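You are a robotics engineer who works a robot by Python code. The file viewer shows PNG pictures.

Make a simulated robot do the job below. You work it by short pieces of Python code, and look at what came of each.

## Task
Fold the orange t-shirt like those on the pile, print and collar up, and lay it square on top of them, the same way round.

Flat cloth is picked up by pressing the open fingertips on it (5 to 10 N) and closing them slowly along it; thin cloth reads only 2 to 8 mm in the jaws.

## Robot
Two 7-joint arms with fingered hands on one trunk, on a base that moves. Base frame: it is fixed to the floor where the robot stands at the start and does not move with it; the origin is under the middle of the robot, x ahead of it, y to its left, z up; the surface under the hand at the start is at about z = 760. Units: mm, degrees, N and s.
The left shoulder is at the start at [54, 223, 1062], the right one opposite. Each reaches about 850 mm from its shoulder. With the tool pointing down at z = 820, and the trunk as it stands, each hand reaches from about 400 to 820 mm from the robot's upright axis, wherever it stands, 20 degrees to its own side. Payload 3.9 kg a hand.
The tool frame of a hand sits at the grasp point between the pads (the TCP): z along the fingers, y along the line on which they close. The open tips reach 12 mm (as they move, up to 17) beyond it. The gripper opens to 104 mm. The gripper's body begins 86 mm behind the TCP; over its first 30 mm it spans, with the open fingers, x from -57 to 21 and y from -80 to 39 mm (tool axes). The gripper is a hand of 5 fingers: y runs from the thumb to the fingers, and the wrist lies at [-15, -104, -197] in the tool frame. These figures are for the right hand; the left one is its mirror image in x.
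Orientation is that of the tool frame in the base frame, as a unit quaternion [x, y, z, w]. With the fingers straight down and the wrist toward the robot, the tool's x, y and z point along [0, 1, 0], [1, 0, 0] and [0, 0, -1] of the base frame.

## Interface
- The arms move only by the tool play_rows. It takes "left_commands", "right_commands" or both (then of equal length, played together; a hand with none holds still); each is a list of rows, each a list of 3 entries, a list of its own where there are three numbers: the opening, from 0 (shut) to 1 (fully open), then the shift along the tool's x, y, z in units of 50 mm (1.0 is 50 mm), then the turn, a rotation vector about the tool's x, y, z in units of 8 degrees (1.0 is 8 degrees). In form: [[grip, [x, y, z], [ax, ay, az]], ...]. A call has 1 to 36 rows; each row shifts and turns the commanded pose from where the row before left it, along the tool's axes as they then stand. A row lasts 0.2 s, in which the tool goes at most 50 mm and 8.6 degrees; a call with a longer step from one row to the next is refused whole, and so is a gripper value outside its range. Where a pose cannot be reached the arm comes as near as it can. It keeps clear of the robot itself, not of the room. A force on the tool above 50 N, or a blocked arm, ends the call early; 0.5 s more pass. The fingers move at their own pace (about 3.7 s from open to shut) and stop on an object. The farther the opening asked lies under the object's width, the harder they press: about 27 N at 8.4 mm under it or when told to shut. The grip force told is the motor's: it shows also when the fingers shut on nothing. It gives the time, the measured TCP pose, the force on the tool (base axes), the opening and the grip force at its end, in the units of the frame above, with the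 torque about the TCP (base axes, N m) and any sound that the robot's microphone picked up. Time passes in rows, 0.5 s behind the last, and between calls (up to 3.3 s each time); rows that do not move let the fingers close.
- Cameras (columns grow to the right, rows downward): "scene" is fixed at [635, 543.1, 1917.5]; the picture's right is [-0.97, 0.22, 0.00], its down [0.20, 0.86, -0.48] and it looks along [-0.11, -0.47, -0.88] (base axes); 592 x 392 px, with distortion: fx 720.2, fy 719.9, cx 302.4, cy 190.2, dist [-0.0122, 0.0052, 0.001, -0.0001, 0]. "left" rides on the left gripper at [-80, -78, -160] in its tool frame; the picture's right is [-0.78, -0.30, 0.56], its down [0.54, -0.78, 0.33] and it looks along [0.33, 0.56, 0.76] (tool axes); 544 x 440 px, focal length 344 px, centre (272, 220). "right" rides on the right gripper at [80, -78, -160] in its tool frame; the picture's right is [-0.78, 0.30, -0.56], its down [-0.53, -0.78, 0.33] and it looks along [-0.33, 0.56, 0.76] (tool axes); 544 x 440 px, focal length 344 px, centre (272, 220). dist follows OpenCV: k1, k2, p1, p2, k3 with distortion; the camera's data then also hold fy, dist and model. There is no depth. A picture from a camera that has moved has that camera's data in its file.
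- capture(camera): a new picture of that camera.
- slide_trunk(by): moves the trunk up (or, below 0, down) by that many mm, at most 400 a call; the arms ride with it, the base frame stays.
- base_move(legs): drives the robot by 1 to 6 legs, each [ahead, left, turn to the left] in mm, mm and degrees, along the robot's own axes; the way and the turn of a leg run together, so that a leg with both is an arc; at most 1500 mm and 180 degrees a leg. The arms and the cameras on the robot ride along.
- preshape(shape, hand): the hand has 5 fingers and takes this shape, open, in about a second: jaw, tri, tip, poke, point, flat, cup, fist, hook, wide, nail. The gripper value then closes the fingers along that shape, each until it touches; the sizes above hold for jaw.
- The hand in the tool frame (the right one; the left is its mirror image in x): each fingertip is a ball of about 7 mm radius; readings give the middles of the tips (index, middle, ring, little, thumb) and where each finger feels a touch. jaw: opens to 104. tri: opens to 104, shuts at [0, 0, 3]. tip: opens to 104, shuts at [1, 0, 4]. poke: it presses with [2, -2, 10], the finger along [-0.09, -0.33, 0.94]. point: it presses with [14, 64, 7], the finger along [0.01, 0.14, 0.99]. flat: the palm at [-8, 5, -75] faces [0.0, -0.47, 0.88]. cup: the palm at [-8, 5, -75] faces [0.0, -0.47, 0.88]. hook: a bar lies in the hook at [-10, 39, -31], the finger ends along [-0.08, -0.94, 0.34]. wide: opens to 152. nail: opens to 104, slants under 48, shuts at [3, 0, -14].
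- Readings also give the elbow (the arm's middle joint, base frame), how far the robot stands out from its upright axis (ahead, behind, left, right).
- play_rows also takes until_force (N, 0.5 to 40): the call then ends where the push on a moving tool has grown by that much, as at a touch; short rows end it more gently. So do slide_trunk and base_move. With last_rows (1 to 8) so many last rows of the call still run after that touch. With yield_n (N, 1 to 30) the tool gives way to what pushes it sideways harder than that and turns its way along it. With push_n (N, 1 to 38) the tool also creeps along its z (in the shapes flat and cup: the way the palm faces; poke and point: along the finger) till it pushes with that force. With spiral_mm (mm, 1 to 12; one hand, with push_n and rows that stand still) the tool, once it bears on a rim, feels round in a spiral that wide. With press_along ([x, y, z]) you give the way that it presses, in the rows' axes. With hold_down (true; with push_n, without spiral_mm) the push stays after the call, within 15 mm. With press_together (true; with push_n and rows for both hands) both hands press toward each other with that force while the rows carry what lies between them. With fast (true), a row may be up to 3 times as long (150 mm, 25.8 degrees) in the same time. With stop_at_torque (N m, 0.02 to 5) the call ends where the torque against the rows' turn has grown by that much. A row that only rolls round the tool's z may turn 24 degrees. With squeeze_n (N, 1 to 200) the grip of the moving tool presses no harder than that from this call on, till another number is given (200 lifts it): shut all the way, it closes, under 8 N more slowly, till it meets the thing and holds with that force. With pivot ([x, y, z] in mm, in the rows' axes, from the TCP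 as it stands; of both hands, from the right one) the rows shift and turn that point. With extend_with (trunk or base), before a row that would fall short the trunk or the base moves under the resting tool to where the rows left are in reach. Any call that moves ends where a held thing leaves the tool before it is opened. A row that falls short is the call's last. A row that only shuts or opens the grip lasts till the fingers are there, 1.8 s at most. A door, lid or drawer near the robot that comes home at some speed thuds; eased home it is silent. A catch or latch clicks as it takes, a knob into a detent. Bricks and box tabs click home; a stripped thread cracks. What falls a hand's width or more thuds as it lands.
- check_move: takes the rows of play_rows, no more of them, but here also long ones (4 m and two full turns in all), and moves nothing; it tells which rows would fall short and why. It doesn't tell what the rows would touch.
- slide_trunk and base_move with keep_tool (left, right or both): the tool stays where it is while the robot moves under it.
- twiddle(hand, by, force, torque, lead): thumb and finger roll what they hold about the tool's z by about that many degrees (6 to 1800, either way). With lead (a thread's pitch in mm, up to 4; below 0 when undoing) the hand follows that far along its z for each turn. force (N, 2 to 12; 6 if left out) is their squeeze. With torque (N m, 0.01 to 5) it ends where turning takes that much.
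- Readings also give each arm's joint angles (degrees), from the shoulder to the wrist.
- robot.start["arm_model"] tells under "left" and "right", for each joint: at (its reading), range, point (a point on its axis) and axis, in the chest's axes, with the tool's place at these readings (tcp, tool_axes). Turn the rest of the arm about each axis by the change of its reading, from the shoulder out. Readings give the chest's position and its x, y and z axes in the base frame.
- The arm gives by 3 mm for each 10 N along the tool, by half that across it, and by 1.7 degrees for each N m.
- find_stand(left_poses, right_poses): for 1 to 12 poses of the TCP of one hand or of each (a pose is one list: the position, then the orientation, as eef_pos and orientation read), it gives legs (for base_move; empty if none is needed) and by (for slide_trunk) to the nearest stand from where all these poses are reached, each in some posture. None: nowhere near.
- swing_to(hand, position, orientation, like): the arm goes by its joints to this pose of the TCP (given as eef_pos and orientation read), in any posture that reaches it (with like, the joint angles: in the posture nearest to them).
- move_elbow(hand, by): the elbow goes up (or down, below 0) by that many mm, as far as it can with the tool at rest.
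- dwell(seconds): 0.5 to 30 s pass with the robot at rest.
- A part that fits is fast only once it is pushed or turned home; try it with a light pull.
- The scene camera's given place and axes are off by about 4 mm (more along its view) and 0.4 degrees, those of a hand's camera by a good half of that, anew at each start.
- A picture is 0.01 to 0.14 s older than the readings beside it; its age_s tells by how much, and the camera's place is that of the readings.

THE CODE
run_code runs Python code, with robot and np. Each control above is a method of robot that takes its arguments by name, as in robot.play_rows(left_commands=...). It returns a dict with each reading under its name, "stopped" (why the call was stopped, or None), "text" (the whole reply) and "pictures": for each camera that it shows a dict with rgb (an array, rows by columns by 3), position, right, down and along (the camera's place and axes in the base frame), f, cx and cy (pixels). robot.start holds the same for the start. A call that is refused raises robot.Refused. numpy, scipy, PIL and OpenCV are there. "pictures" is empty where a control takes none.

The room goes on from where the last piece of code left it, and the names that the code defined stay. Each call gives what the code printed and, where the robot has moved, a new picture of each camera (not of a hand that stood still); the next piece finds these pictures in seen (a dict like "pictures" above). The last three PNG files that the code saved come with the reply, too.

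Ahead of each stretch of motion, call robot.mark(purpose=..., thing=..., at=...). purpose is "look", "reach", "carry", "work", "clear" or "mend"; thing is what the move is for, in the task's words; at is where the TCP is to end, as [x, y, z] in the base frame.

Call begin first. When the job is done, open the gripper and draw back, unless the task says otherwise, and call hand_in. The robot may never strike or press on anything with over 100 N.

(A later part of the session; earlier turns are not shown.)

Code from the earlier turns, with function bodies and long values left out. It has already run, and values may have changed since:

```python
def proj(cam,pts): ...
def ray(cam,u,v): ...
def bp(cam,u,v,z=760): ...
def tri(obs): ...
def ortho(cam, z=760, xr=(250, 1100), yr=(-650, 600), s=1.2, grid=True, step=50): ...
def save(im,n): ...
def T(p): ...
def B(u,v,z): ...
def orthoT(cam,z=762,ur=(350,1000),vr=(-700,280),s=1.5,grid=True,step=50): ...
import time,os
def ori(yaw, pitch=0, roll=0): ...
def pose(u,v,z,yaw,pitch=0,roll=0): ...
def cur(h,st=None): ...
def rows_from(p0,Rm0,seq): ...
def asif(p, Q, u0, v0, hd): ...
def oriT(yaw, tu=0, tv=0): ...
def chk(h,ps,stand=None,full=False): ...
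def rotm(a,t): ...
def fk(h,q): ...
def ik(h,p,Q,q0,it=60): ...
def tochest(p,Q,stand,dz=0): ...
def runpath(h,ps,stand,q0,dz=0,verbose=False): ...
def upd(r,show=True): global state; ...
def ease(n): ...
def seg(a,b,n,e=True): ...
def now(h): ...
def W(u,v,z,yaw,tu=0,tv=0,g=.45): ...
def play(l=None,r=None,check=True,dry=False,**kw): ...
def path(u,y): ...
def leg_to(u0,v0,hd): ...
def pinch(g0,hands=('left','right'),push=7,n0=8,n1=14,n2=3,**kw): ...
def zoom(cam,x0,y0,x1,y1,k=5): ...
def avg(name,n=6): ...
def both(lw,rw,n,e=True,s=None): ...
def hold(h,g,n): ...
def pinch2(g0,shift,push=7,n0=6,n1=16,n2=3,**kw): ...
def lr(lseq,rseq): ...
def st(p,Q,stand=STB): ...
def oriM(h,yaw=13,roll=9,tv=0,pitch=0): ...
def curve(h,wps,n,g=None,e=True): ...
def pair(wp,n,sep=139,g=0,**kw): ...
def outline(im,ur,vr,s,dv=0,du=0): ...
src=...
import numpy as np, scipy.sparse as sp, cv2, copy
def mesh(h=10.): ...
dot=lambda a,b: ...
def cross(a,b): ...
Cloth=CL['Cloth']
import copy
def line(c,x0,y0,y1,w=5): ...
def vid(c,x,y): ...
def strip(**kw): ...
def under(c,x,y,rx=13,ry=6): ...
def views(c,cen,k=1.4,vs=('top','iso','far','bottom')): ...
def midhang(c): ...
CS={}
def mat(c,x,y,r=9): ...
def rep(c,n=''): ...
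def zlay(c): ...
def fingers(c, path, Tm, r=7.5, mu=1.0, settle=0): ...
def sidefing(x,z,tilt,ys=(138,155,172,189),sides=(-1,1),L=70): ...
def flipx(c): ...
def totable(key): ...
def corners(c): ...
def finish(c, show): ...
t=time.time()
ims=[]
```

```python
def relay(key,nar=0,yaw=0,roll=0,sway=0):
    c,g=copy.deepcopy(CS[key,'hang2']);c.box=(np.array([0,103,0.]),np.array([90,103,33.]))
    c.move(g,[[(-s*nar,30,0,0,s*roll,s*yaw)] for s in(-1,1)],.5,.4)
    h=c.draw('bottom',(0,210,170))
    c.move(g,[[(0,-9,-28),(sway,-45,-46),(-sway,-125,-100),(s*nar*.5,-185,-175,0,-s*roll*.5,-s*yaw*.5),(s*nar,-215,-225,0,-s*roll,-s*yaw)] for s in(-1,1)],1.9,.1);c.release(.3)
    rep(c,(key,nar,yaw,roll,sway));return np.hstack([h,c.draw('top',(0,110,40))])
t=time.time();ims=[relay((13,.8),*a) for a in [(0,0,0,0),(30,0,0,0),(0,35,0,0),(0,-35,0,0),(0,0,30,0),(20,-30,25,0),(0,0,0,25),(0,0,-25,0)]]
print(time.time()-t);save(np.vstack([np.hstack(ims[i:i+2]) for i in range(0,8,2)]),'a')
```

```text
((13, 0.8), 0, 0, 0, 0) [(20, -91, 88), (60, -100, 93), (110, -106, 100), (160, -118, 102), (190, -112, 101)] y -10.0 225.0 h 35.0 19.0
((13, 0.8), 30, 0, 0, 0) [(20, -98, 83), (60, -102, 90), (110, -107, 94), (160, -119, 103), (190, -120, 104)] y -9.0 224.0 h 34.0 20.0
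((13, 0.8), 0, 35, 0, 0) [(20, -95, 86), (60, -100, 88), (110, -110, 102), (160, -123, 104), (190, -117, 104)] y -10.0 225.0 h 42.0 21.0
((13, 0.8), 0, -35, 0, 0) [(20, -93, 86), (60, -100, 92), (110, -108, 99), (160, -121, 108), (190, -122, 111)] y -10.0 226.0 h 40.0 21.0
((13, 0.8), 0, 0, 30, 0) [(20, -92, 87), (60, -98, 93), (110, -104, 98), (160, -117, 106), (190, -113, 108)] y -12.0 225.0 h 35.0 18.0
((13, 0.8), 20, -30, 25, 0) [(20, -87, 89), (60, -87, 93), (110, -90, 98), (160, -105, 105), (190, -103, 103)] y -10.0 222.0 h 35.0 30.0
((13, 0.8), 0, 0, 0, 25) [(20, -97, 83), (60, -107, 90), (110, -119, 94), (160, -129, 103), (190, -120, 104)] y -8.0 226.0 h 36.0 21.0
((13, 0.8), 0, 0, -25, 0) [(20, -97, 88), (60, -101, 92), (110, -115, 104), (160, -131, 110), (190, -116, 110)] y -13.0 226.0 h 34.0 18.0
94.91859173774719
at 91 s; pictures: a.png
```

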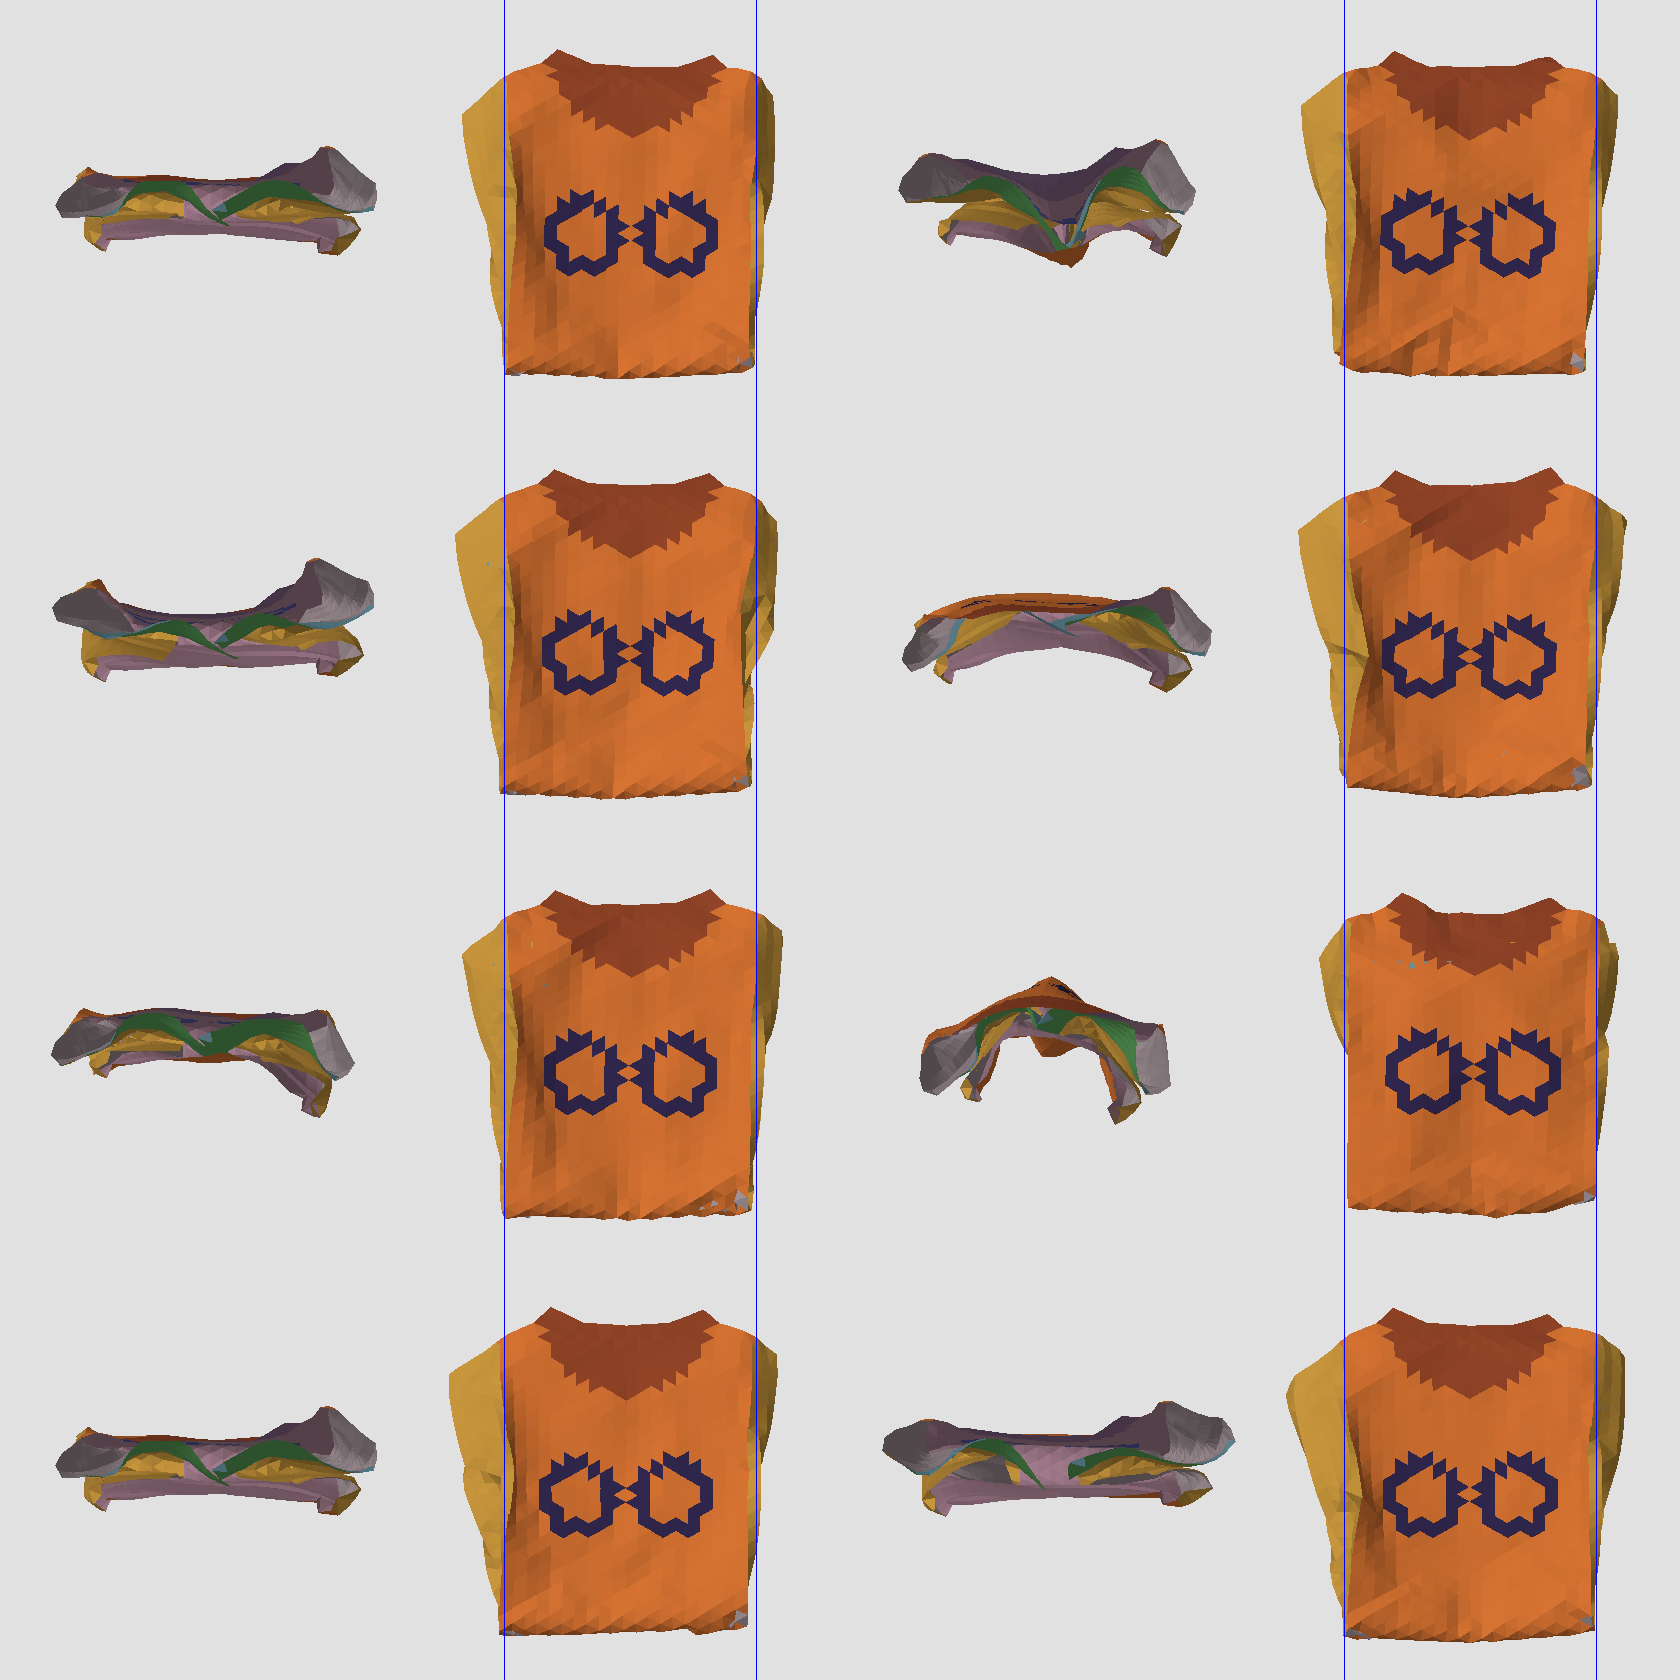

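```python
src2=src.replace("""            if s.box is not None:""","""            if getattr(s,'edge',None) is not None:
                a=s.edge+2-x[:,1];b=x[:,2]+2;k=(a>0)&(b>0);l=np.hypot(a[k],b[k])+1e-9;dist[k]=l-2;nn[k,1]=-a[k]/l;nn[k,2]=b[k]/l
                k=(b<=0)&(a>b);dist[k]=a[k]-2;nn[k]=(0,-1,0)
            if s.box is not None:""")
CL2={};exec(src2,CL2);Cloth.run=CL2['Cloth'].run
from scipy.spatial.transform import Rotation
def realpinch(c,specs,T=.7):
    # specs: (x,y,direction thumb->fingers in deg from +y,half opening,side for finger row,shift along closing line)
    A=[];TG=[];grips=[];mids=[]
    for x,y,ang,ho,sd,sh in specs:
        d=np.array([-np.sin(np.radians(ang)),np.cos(np.radians(ang))]);e=np.array([d[1],-d[0]])*sd;q=c.x[:,:2]-[x,y];a=q@d;b=q@e;gi=[]
        for sg,m in((-1,(np.abs(a+ho)<6.5)&(np.abs(b)<8)),(1,(np.abs(a-ho)<6.5)&(b>-11)&(b<16))):
            i=np.nonzero(m)[0];gi.append(i)
            if len(i)==0:continue
            # rank layers
            z=np.zeros(len(i));o=np.argsort(c.x[i,2]);reps=[]
            for j in o:
                k=[n for n,rp in enumerate(reps) if np.hypot(*(c.P[i[j]]-rp))<32]
                if not k:reps.append(c.P[i[j]]);k=[len(reps)-1]
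                z[j]=1.5+2.9*k[0]
            p1=c.x[i].copy();p1[:,2]=z;p2=p1.copy();p2[:,:2]+=d*(sh-sg*(ho-7-1.5*len(reps)))
            A.append(i);TG.append((c.x[i].copy(),p1,p2))
        grips.append(np.unique(np.concatenate(gi)));mids.append(np.nonzero((np.abs(a)<ho*.5)&(np.abs(b)<25))[0])
    def fn(f,F,dt):
        c.pins=[(i,p0+(p1-p0)*min(1,f/.3)+(p2-p1)*max(0,(f-.3)/.7)) for i,(p0,p1,p2) in zip(A,TG)]
        if .3<f<.55:
            for m in mids:F[m,2]+=40000
    c.run(T,fn);return grips
t=time.time();ims=[]
for key in [(13,.8),12]:
    c,g=copy.deepcopy(CS[key,'hang2']);dz=-c.x[:,2].min();z0=c.x[g[0],2].mean()
    c.move(g,[[(0,15,dz-8),(0,70,dz-25),(0,130,dz-55),(0,220,dz-135),(0,290,-z0+24,-15)]]*2,2.2,.1);c.release(.3)
    c.x[:,1]-=c.x[:,1].min();CS[key,'flp']=copy.deepcopy(c);print(c.widths([20,40,70,110,160,200]),c.x[:,1].max())
    ims.append(views(c,(0,110,0),vs=('top','bottom','near','side')))
print(time.time()-t);save(np.vstack(ims),'a')
```

```text
[(20, -99, 91), (40, -136, 126), (70, -131, 120), (110, -121, 112), (160, -107, 102), (200, -98, 90)] 224.9249958281281
[(20, -133, 116), (40, -129, 126), (70, -139, 135), (110, -127, 125), (160, -110, 110), (200, -96, 99)] 229.6263526129734
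17.487653255462646
at 91 s; pictures: a.png
```

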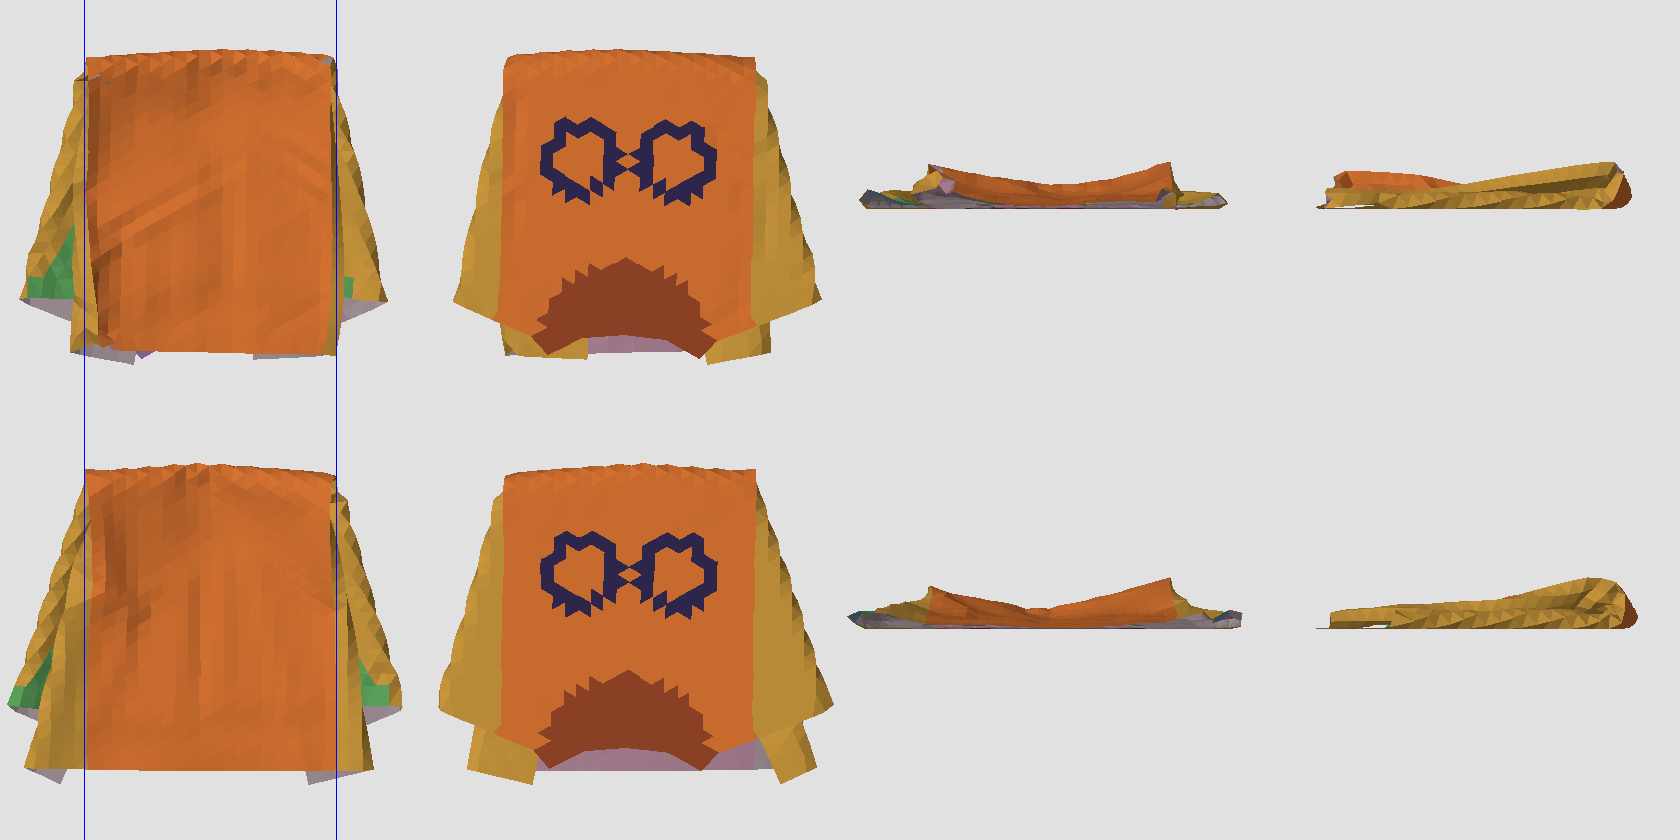

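```python
def reopen(key,mode,yaw=0,roll=0,inw=0):
    c=copy.deepcopy(CS[key,'flp']);sp=[]
    for s in(-1,1):
        m=(c.P[:,1]>360)&(np.abs(c.x[:,1]-60)<12);e=(s*c.x[m,0]).max()
        if mode=='u':sp.append((s*(e-12),76,0,22,s,0))
        elif mode=='v':sp.append((s*(e-10),60,s*90,16,1,0))
        else:sp.append((s*(e-14),70,s*45,20,s,0))
    g=realpinch(c,sp);p=[c.x[k].mean(0) for k in g];mx=[np.abs(c.P[k,0]).min() for k in g]
    e=[mx[i]-abs(p[i][0]) for i in(0,1)];e=[max(0,a)+3 for a in e]
    c.move(g,[[(0,15,45),(s*e[i]*.5,110,170),(s*e[i],230,320,0,s*roll*.5,-s*yaw*.5),(s*e[i],300,450,0,s*roll,-s*yaw)] for i,s in enumerate((-1,1))],2,.6)
    y0=p[0][1]+300;row=[c.draw('far',(0,y0,250),k=.8),c.draw('bottom',(0,y0,250),k=1)];c.edge=y0-430
    c.move(g,[[(0,-30,-70),(0,-90,-115),(0,-250,-275,0,-s*roll*.3,s*yaw*.3),(-s*inw,-350,-375,0,-s*roll*.6,s*yaw*.6),(0,-420,-440,0,-s*roll,s*yaw)] for s in(-1,1)],2.4,.1);c.release(.5);c.x[:,1]-=c.edge;c.edge=0
    CS[key,'ro',mode,yaw,roll]=c;row+=[c.draw('top',(0,180,0),k=.8),c.draw('bottom',(0,180,0),k=.8)];return np.hstack(row)
t=time.time();ims=[reopen(k,*a) for k in [(13,.8),12] for a in [('u',15),('v',90)]];save(np.vstack(ims),'a')
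ims=[reopen(k,*a) for k in [(13,.8),12] for a in [('d',60),('u',15,-45)]];save(np.vstack(ims),'b');print(time.time()-t)
```

```text
165.16580653190613
at 91 s; pictures: a.png, b.png
```

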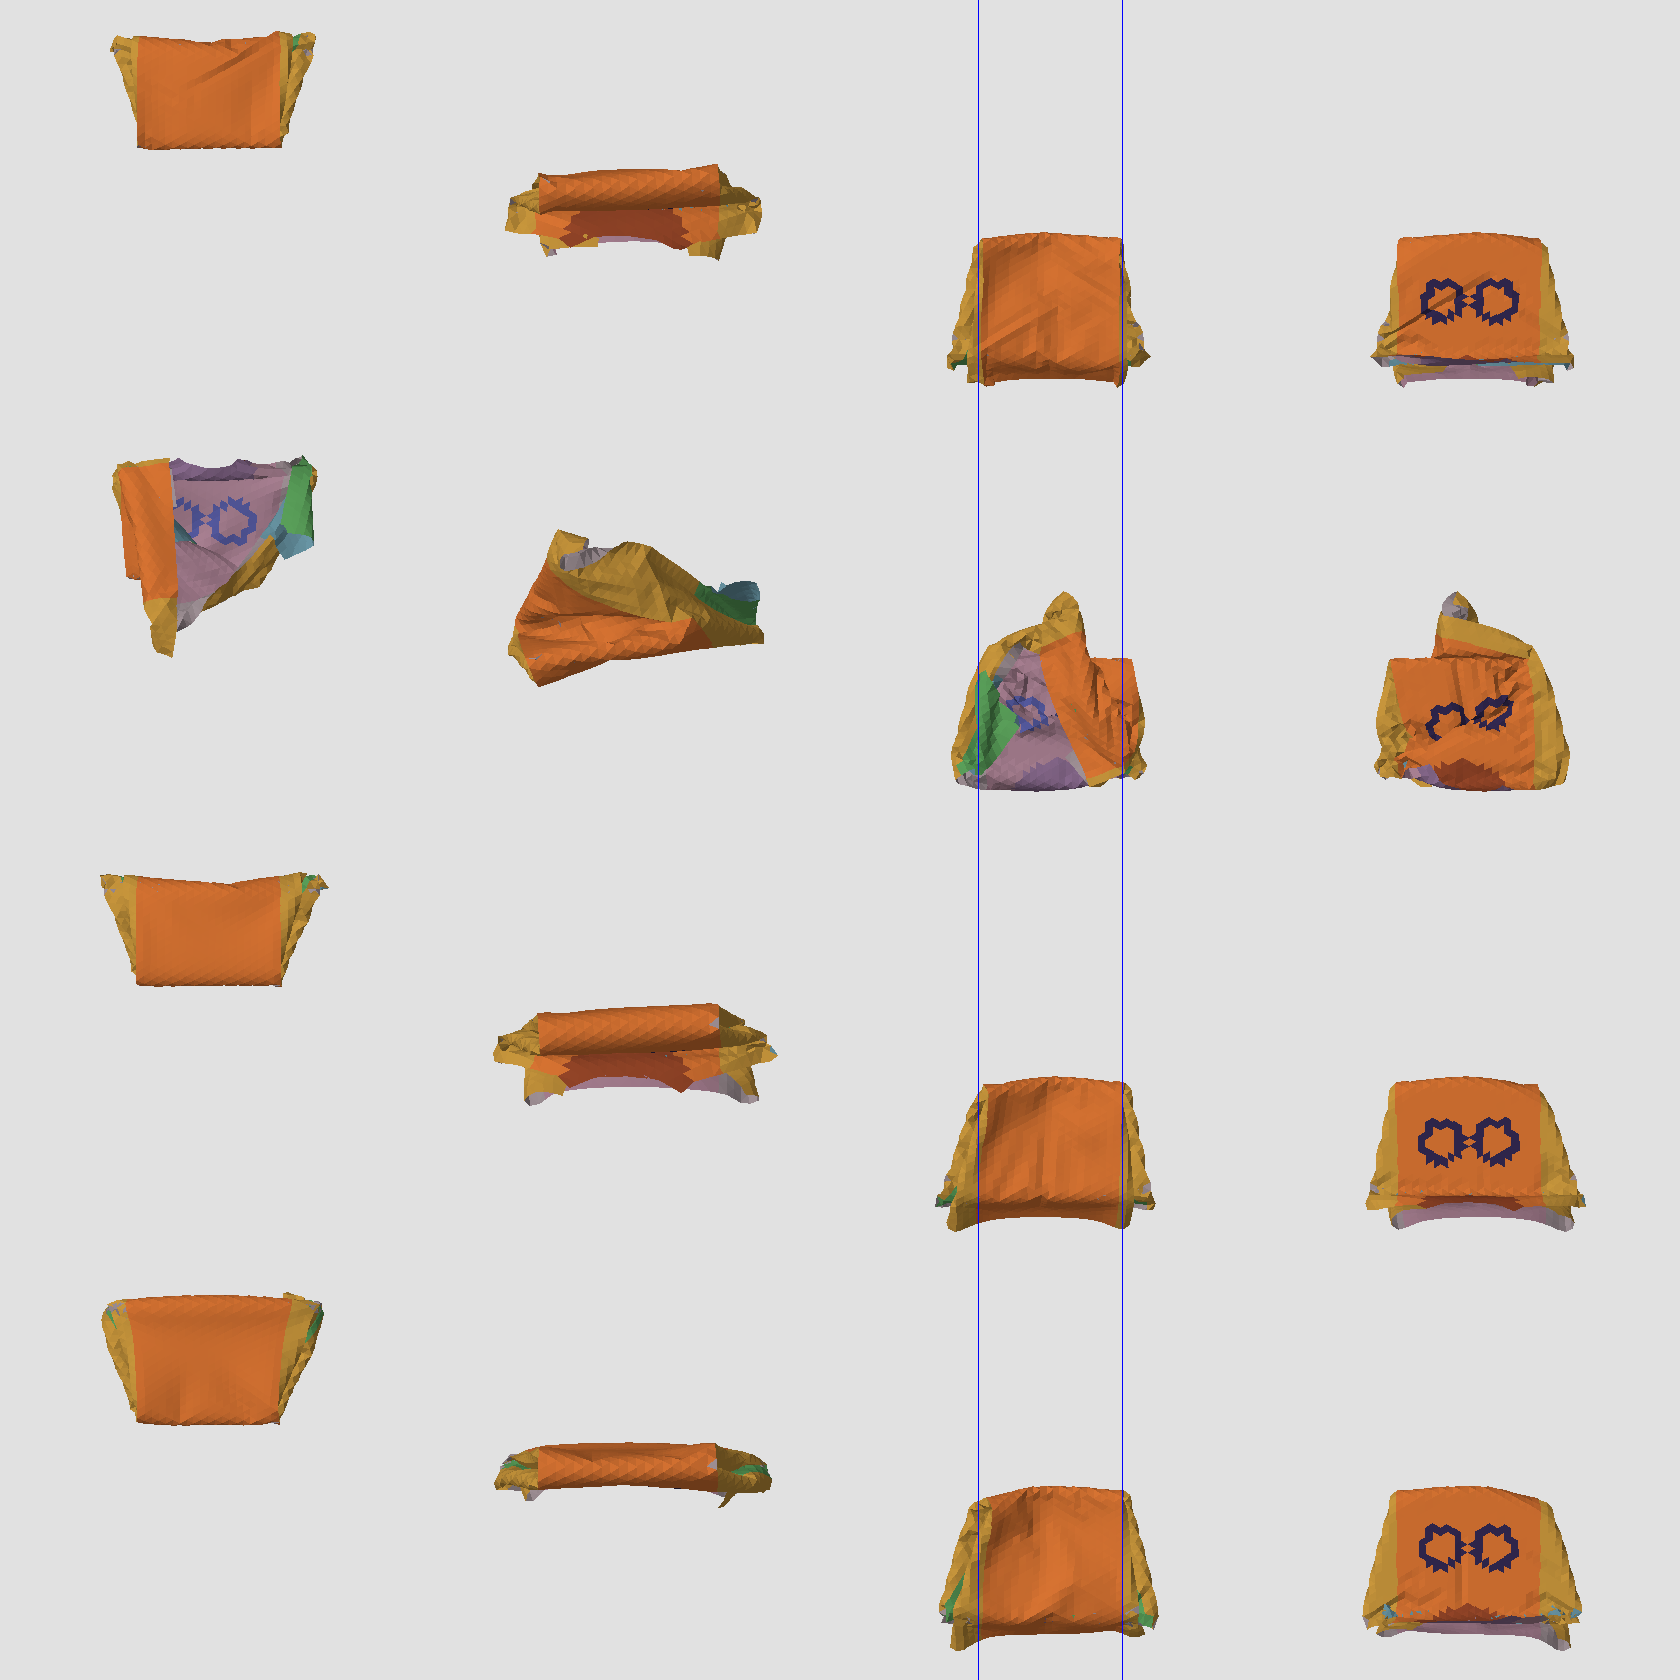

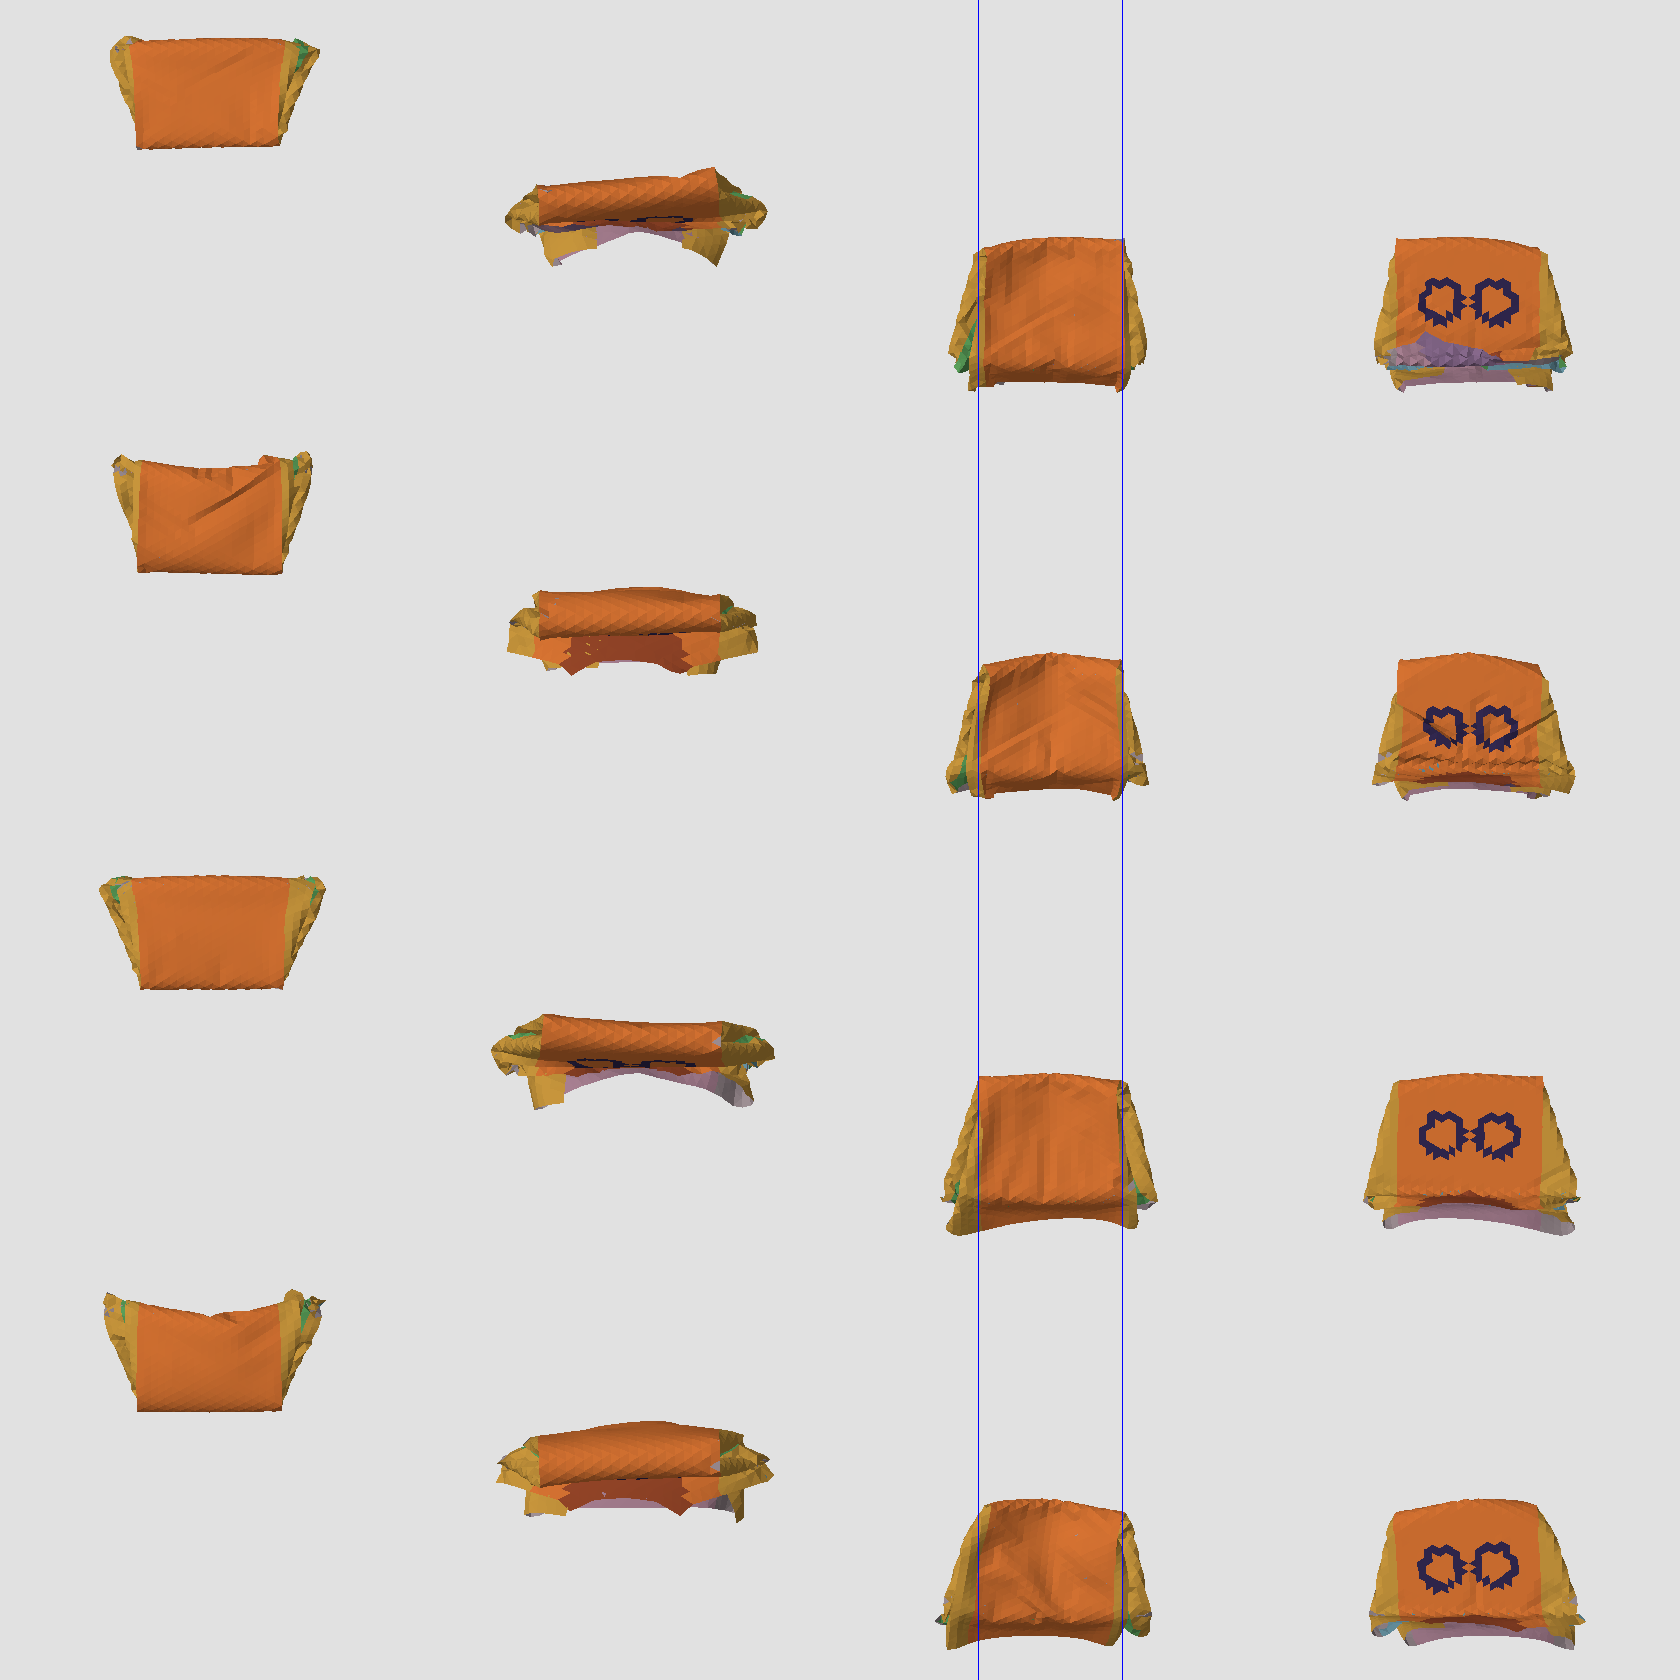

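```python
def reopen2(key,mode,yaw=0,tilt=(0,0,0),page=False,src='tab'):
    c=copy.deepcopy(CS[key,src]);sp=[]
    for s in(-1,1):
        m=(c.P[:,1]>360)&(s*c.P[:,0]>80);i=np.nonzero(m)[0];j=i[np.argmax(s*c.x[i,0]+.5*c.x[i,1])];e,yc=s*c.x[j,0],c.x[j,1]
        if mode=='u':sp.append((s*(e-10),yc-20,0,20,s,0))
        elif mode=='v':sp.append((s*(e-8),yc-14,s*90,17,s,0))
    g=realpinch(c,sp);g=[k[c.P[k,1]>300] for k in g];p=[c.x[k].mean(0) for k in g];mx=[np.abs(c.P[k,0]).min() for k in g]
    e=[max(0,mx[i]-abs(p[i][0]))+3 for i in(0,1)];a,b,d=tilt
    if page:
        c.edge=p[0][1]-400
        c.move(g,[[(0,-20,45,a*.2),(s*e[i],-90,130,a*.7),(s*e[i],-180,185,a,0,-s*yaw)] for i,s in enumerate((-1,1))],1.3,.2)
        row=[c.draw('far',(0,0,120),k=1),c.draw('top',(0,0,0),k=1)]
        c.move(g,[[(0,-100,-70,(d-a)*.6),(0,-210,-175,d-a,0,s*yaw*.5)] for s in(-1,1)],1.3,.1)
    else:
        c.move(g,[[(0,-20,45,a*.2),(s*e[i]*.5,-90,170,a*.7),(s*e[i],-60,320,a,0,-s*yaw*.5),(s*e[i],0,450,a,0,-s*yaw)] for i,s in enumerate((-1,1))],2,.6)
        y0=p[0][1];row=[c.draw('far',(0,y0,250),k=.8),c.draw('bottom',(0,y0,250),k=1)];c.edge=y0-430
        c.move(g,[[(0,-30,-70),(0,-90,-115),(0,-250,-275,b-a,0,s*yaw*.2),(0,-420,-440,d-a,0,s*yaw*.5)] for s in(-1,1)],2.4,.1)
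    c.release(.5);c.x[:,1]-=c.edge;c.edge=0
    CS[key,'ro2',mode,yaw,page]=c;row+=[c.draw('top',(0,180,0),k=.8),c.draw('bottom',(0,180,0),k=.8)];return np.hstack(row)
t=time.time();ims=[reopen2(k,*a) for k in [(13,.8),12] for a in [('u',10,(40,50,75)),('v',80,(40,50,70))]];save(np.vstack(ims),'a')
ims=[reopen2(k,*a) for k in [(13,.8),12] for a in [('u',10,(40,50,75),True),('v',60,(40,50,70),True)]];save(np.vstack(ims),'b');print(time.time()-t)
```

```text
118.6272120475769
at 91 s; pictures: a.png, b.png
```

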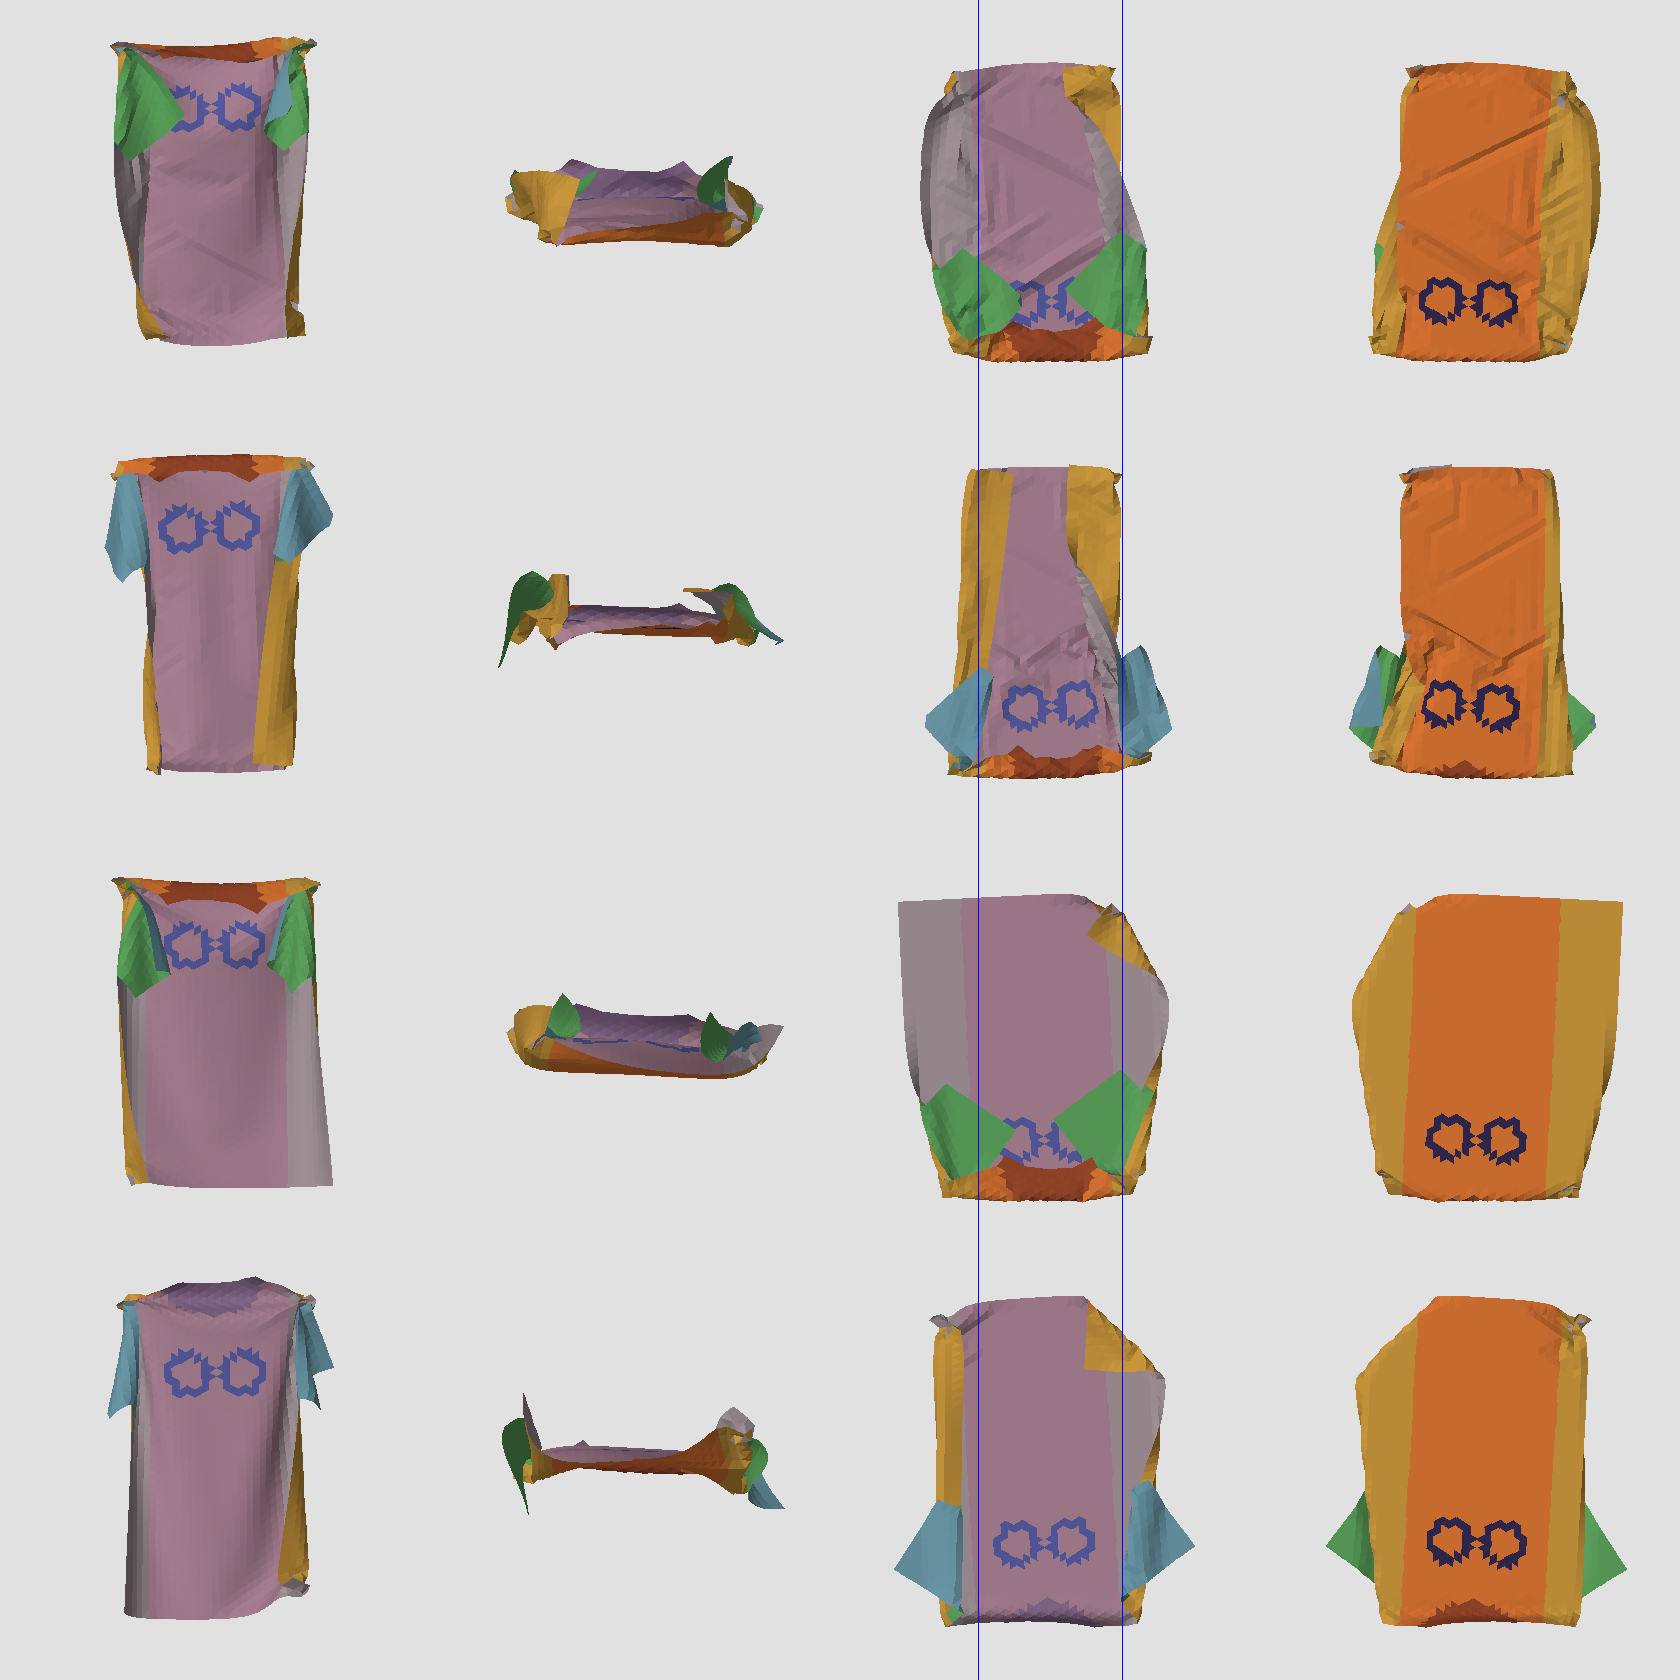

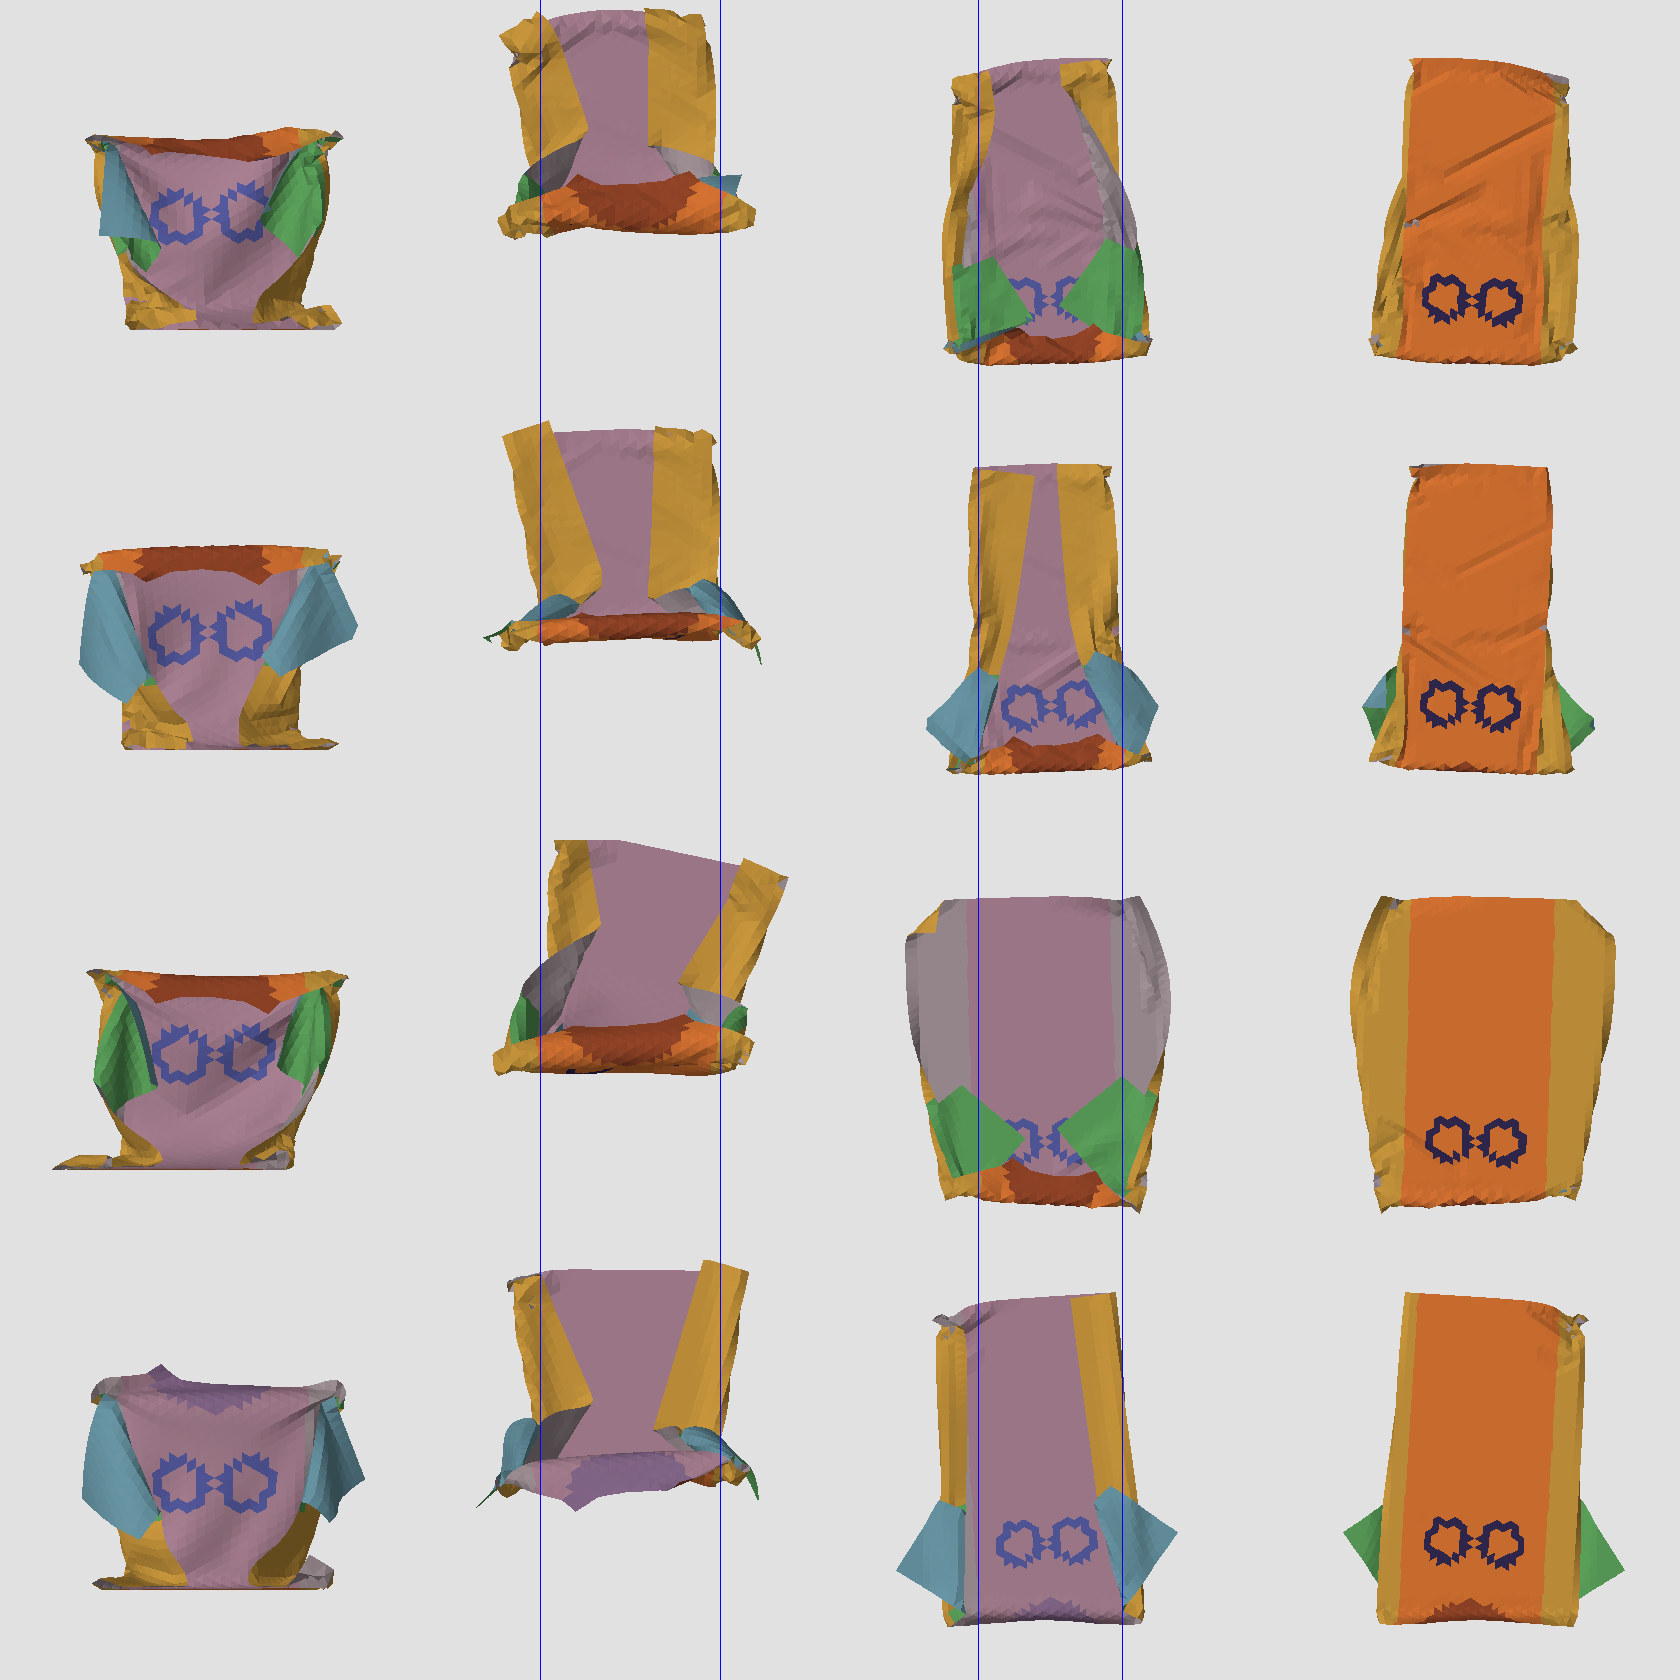

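```python
t=time.time();ims=[]
def sidefix(c,s,path,yc=None,Tm=2.6):
    m=(c.P[:,1]>360)&(s*c.P[:,0]>80);i=np.nonzero(m)[0];j=i[np.argmax(s*c.x[i,0]-.5*c.x[i,1])];e,yc=s*c.x[j,0],c.x[j,1]
    g=realpinch(c,[(s*(e-8),yc+22,s*90,18,1,0)],.5);p=c.x[g[0]].mean(0)
    c.move(g,[[(s*x-p[0],dy,z-p[2],0,s*tl) for x,dy,z,tl in path]],Tm,.1);c.release(.4)
for key in [(13,.8),12]:
    c=copy.deepcopy(CS[key,'flp']);g=[]
    for s in(-1,1):
        m=(c.P[:,1]<45)&(s*c.P[:,0]>30);e=(s*c.x[m,0]).max();g.append(np.nonzero(m&(np.abs(s*c.x[:,0]-(e-20))<13)&(np.abs(c.x[:,1]-22)<9))[0])
    c.move(g,[[(0,15,40,-20),(0,110,130,-60),(0,195,170,-90),(0,300,105,-130),(0,395,0,-170)]]*2,2.2,.1);c.release(.4)
    CS[key,'open']=copy.deepcopy(c);row=[c.draw('top',(0,220,0),k=.9)]
    d=copy.deepcopy(c);P=[(95,0,50,15),(20,10,125,40),(-45,20,135,50),(-15,10,85,40),(30,0,40,25),(58,0,16,0)]
    for s in(1,-1): sidefix(d,s,P);row.append(d.draw('top',(0,220,0),k=.9))
    CS[key,'hb']=d
    d=copy.deepcopy(c)
    for s in(1,-1): sidefix(d,s,[(110,0,35,15),(75,0,55,45),(45,0,30,70),(35,0,16,75)],Tm=1.2)
    row.append(d.draw('top',(0,220,0),k=.9));CS[key,'dog']=d;ims.append(np.hstack(row))
print(time.time()-t);save(np.vstack(ims),'a')
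```

```text
86.98160314559937
at 91 s; pictures: a.png
```

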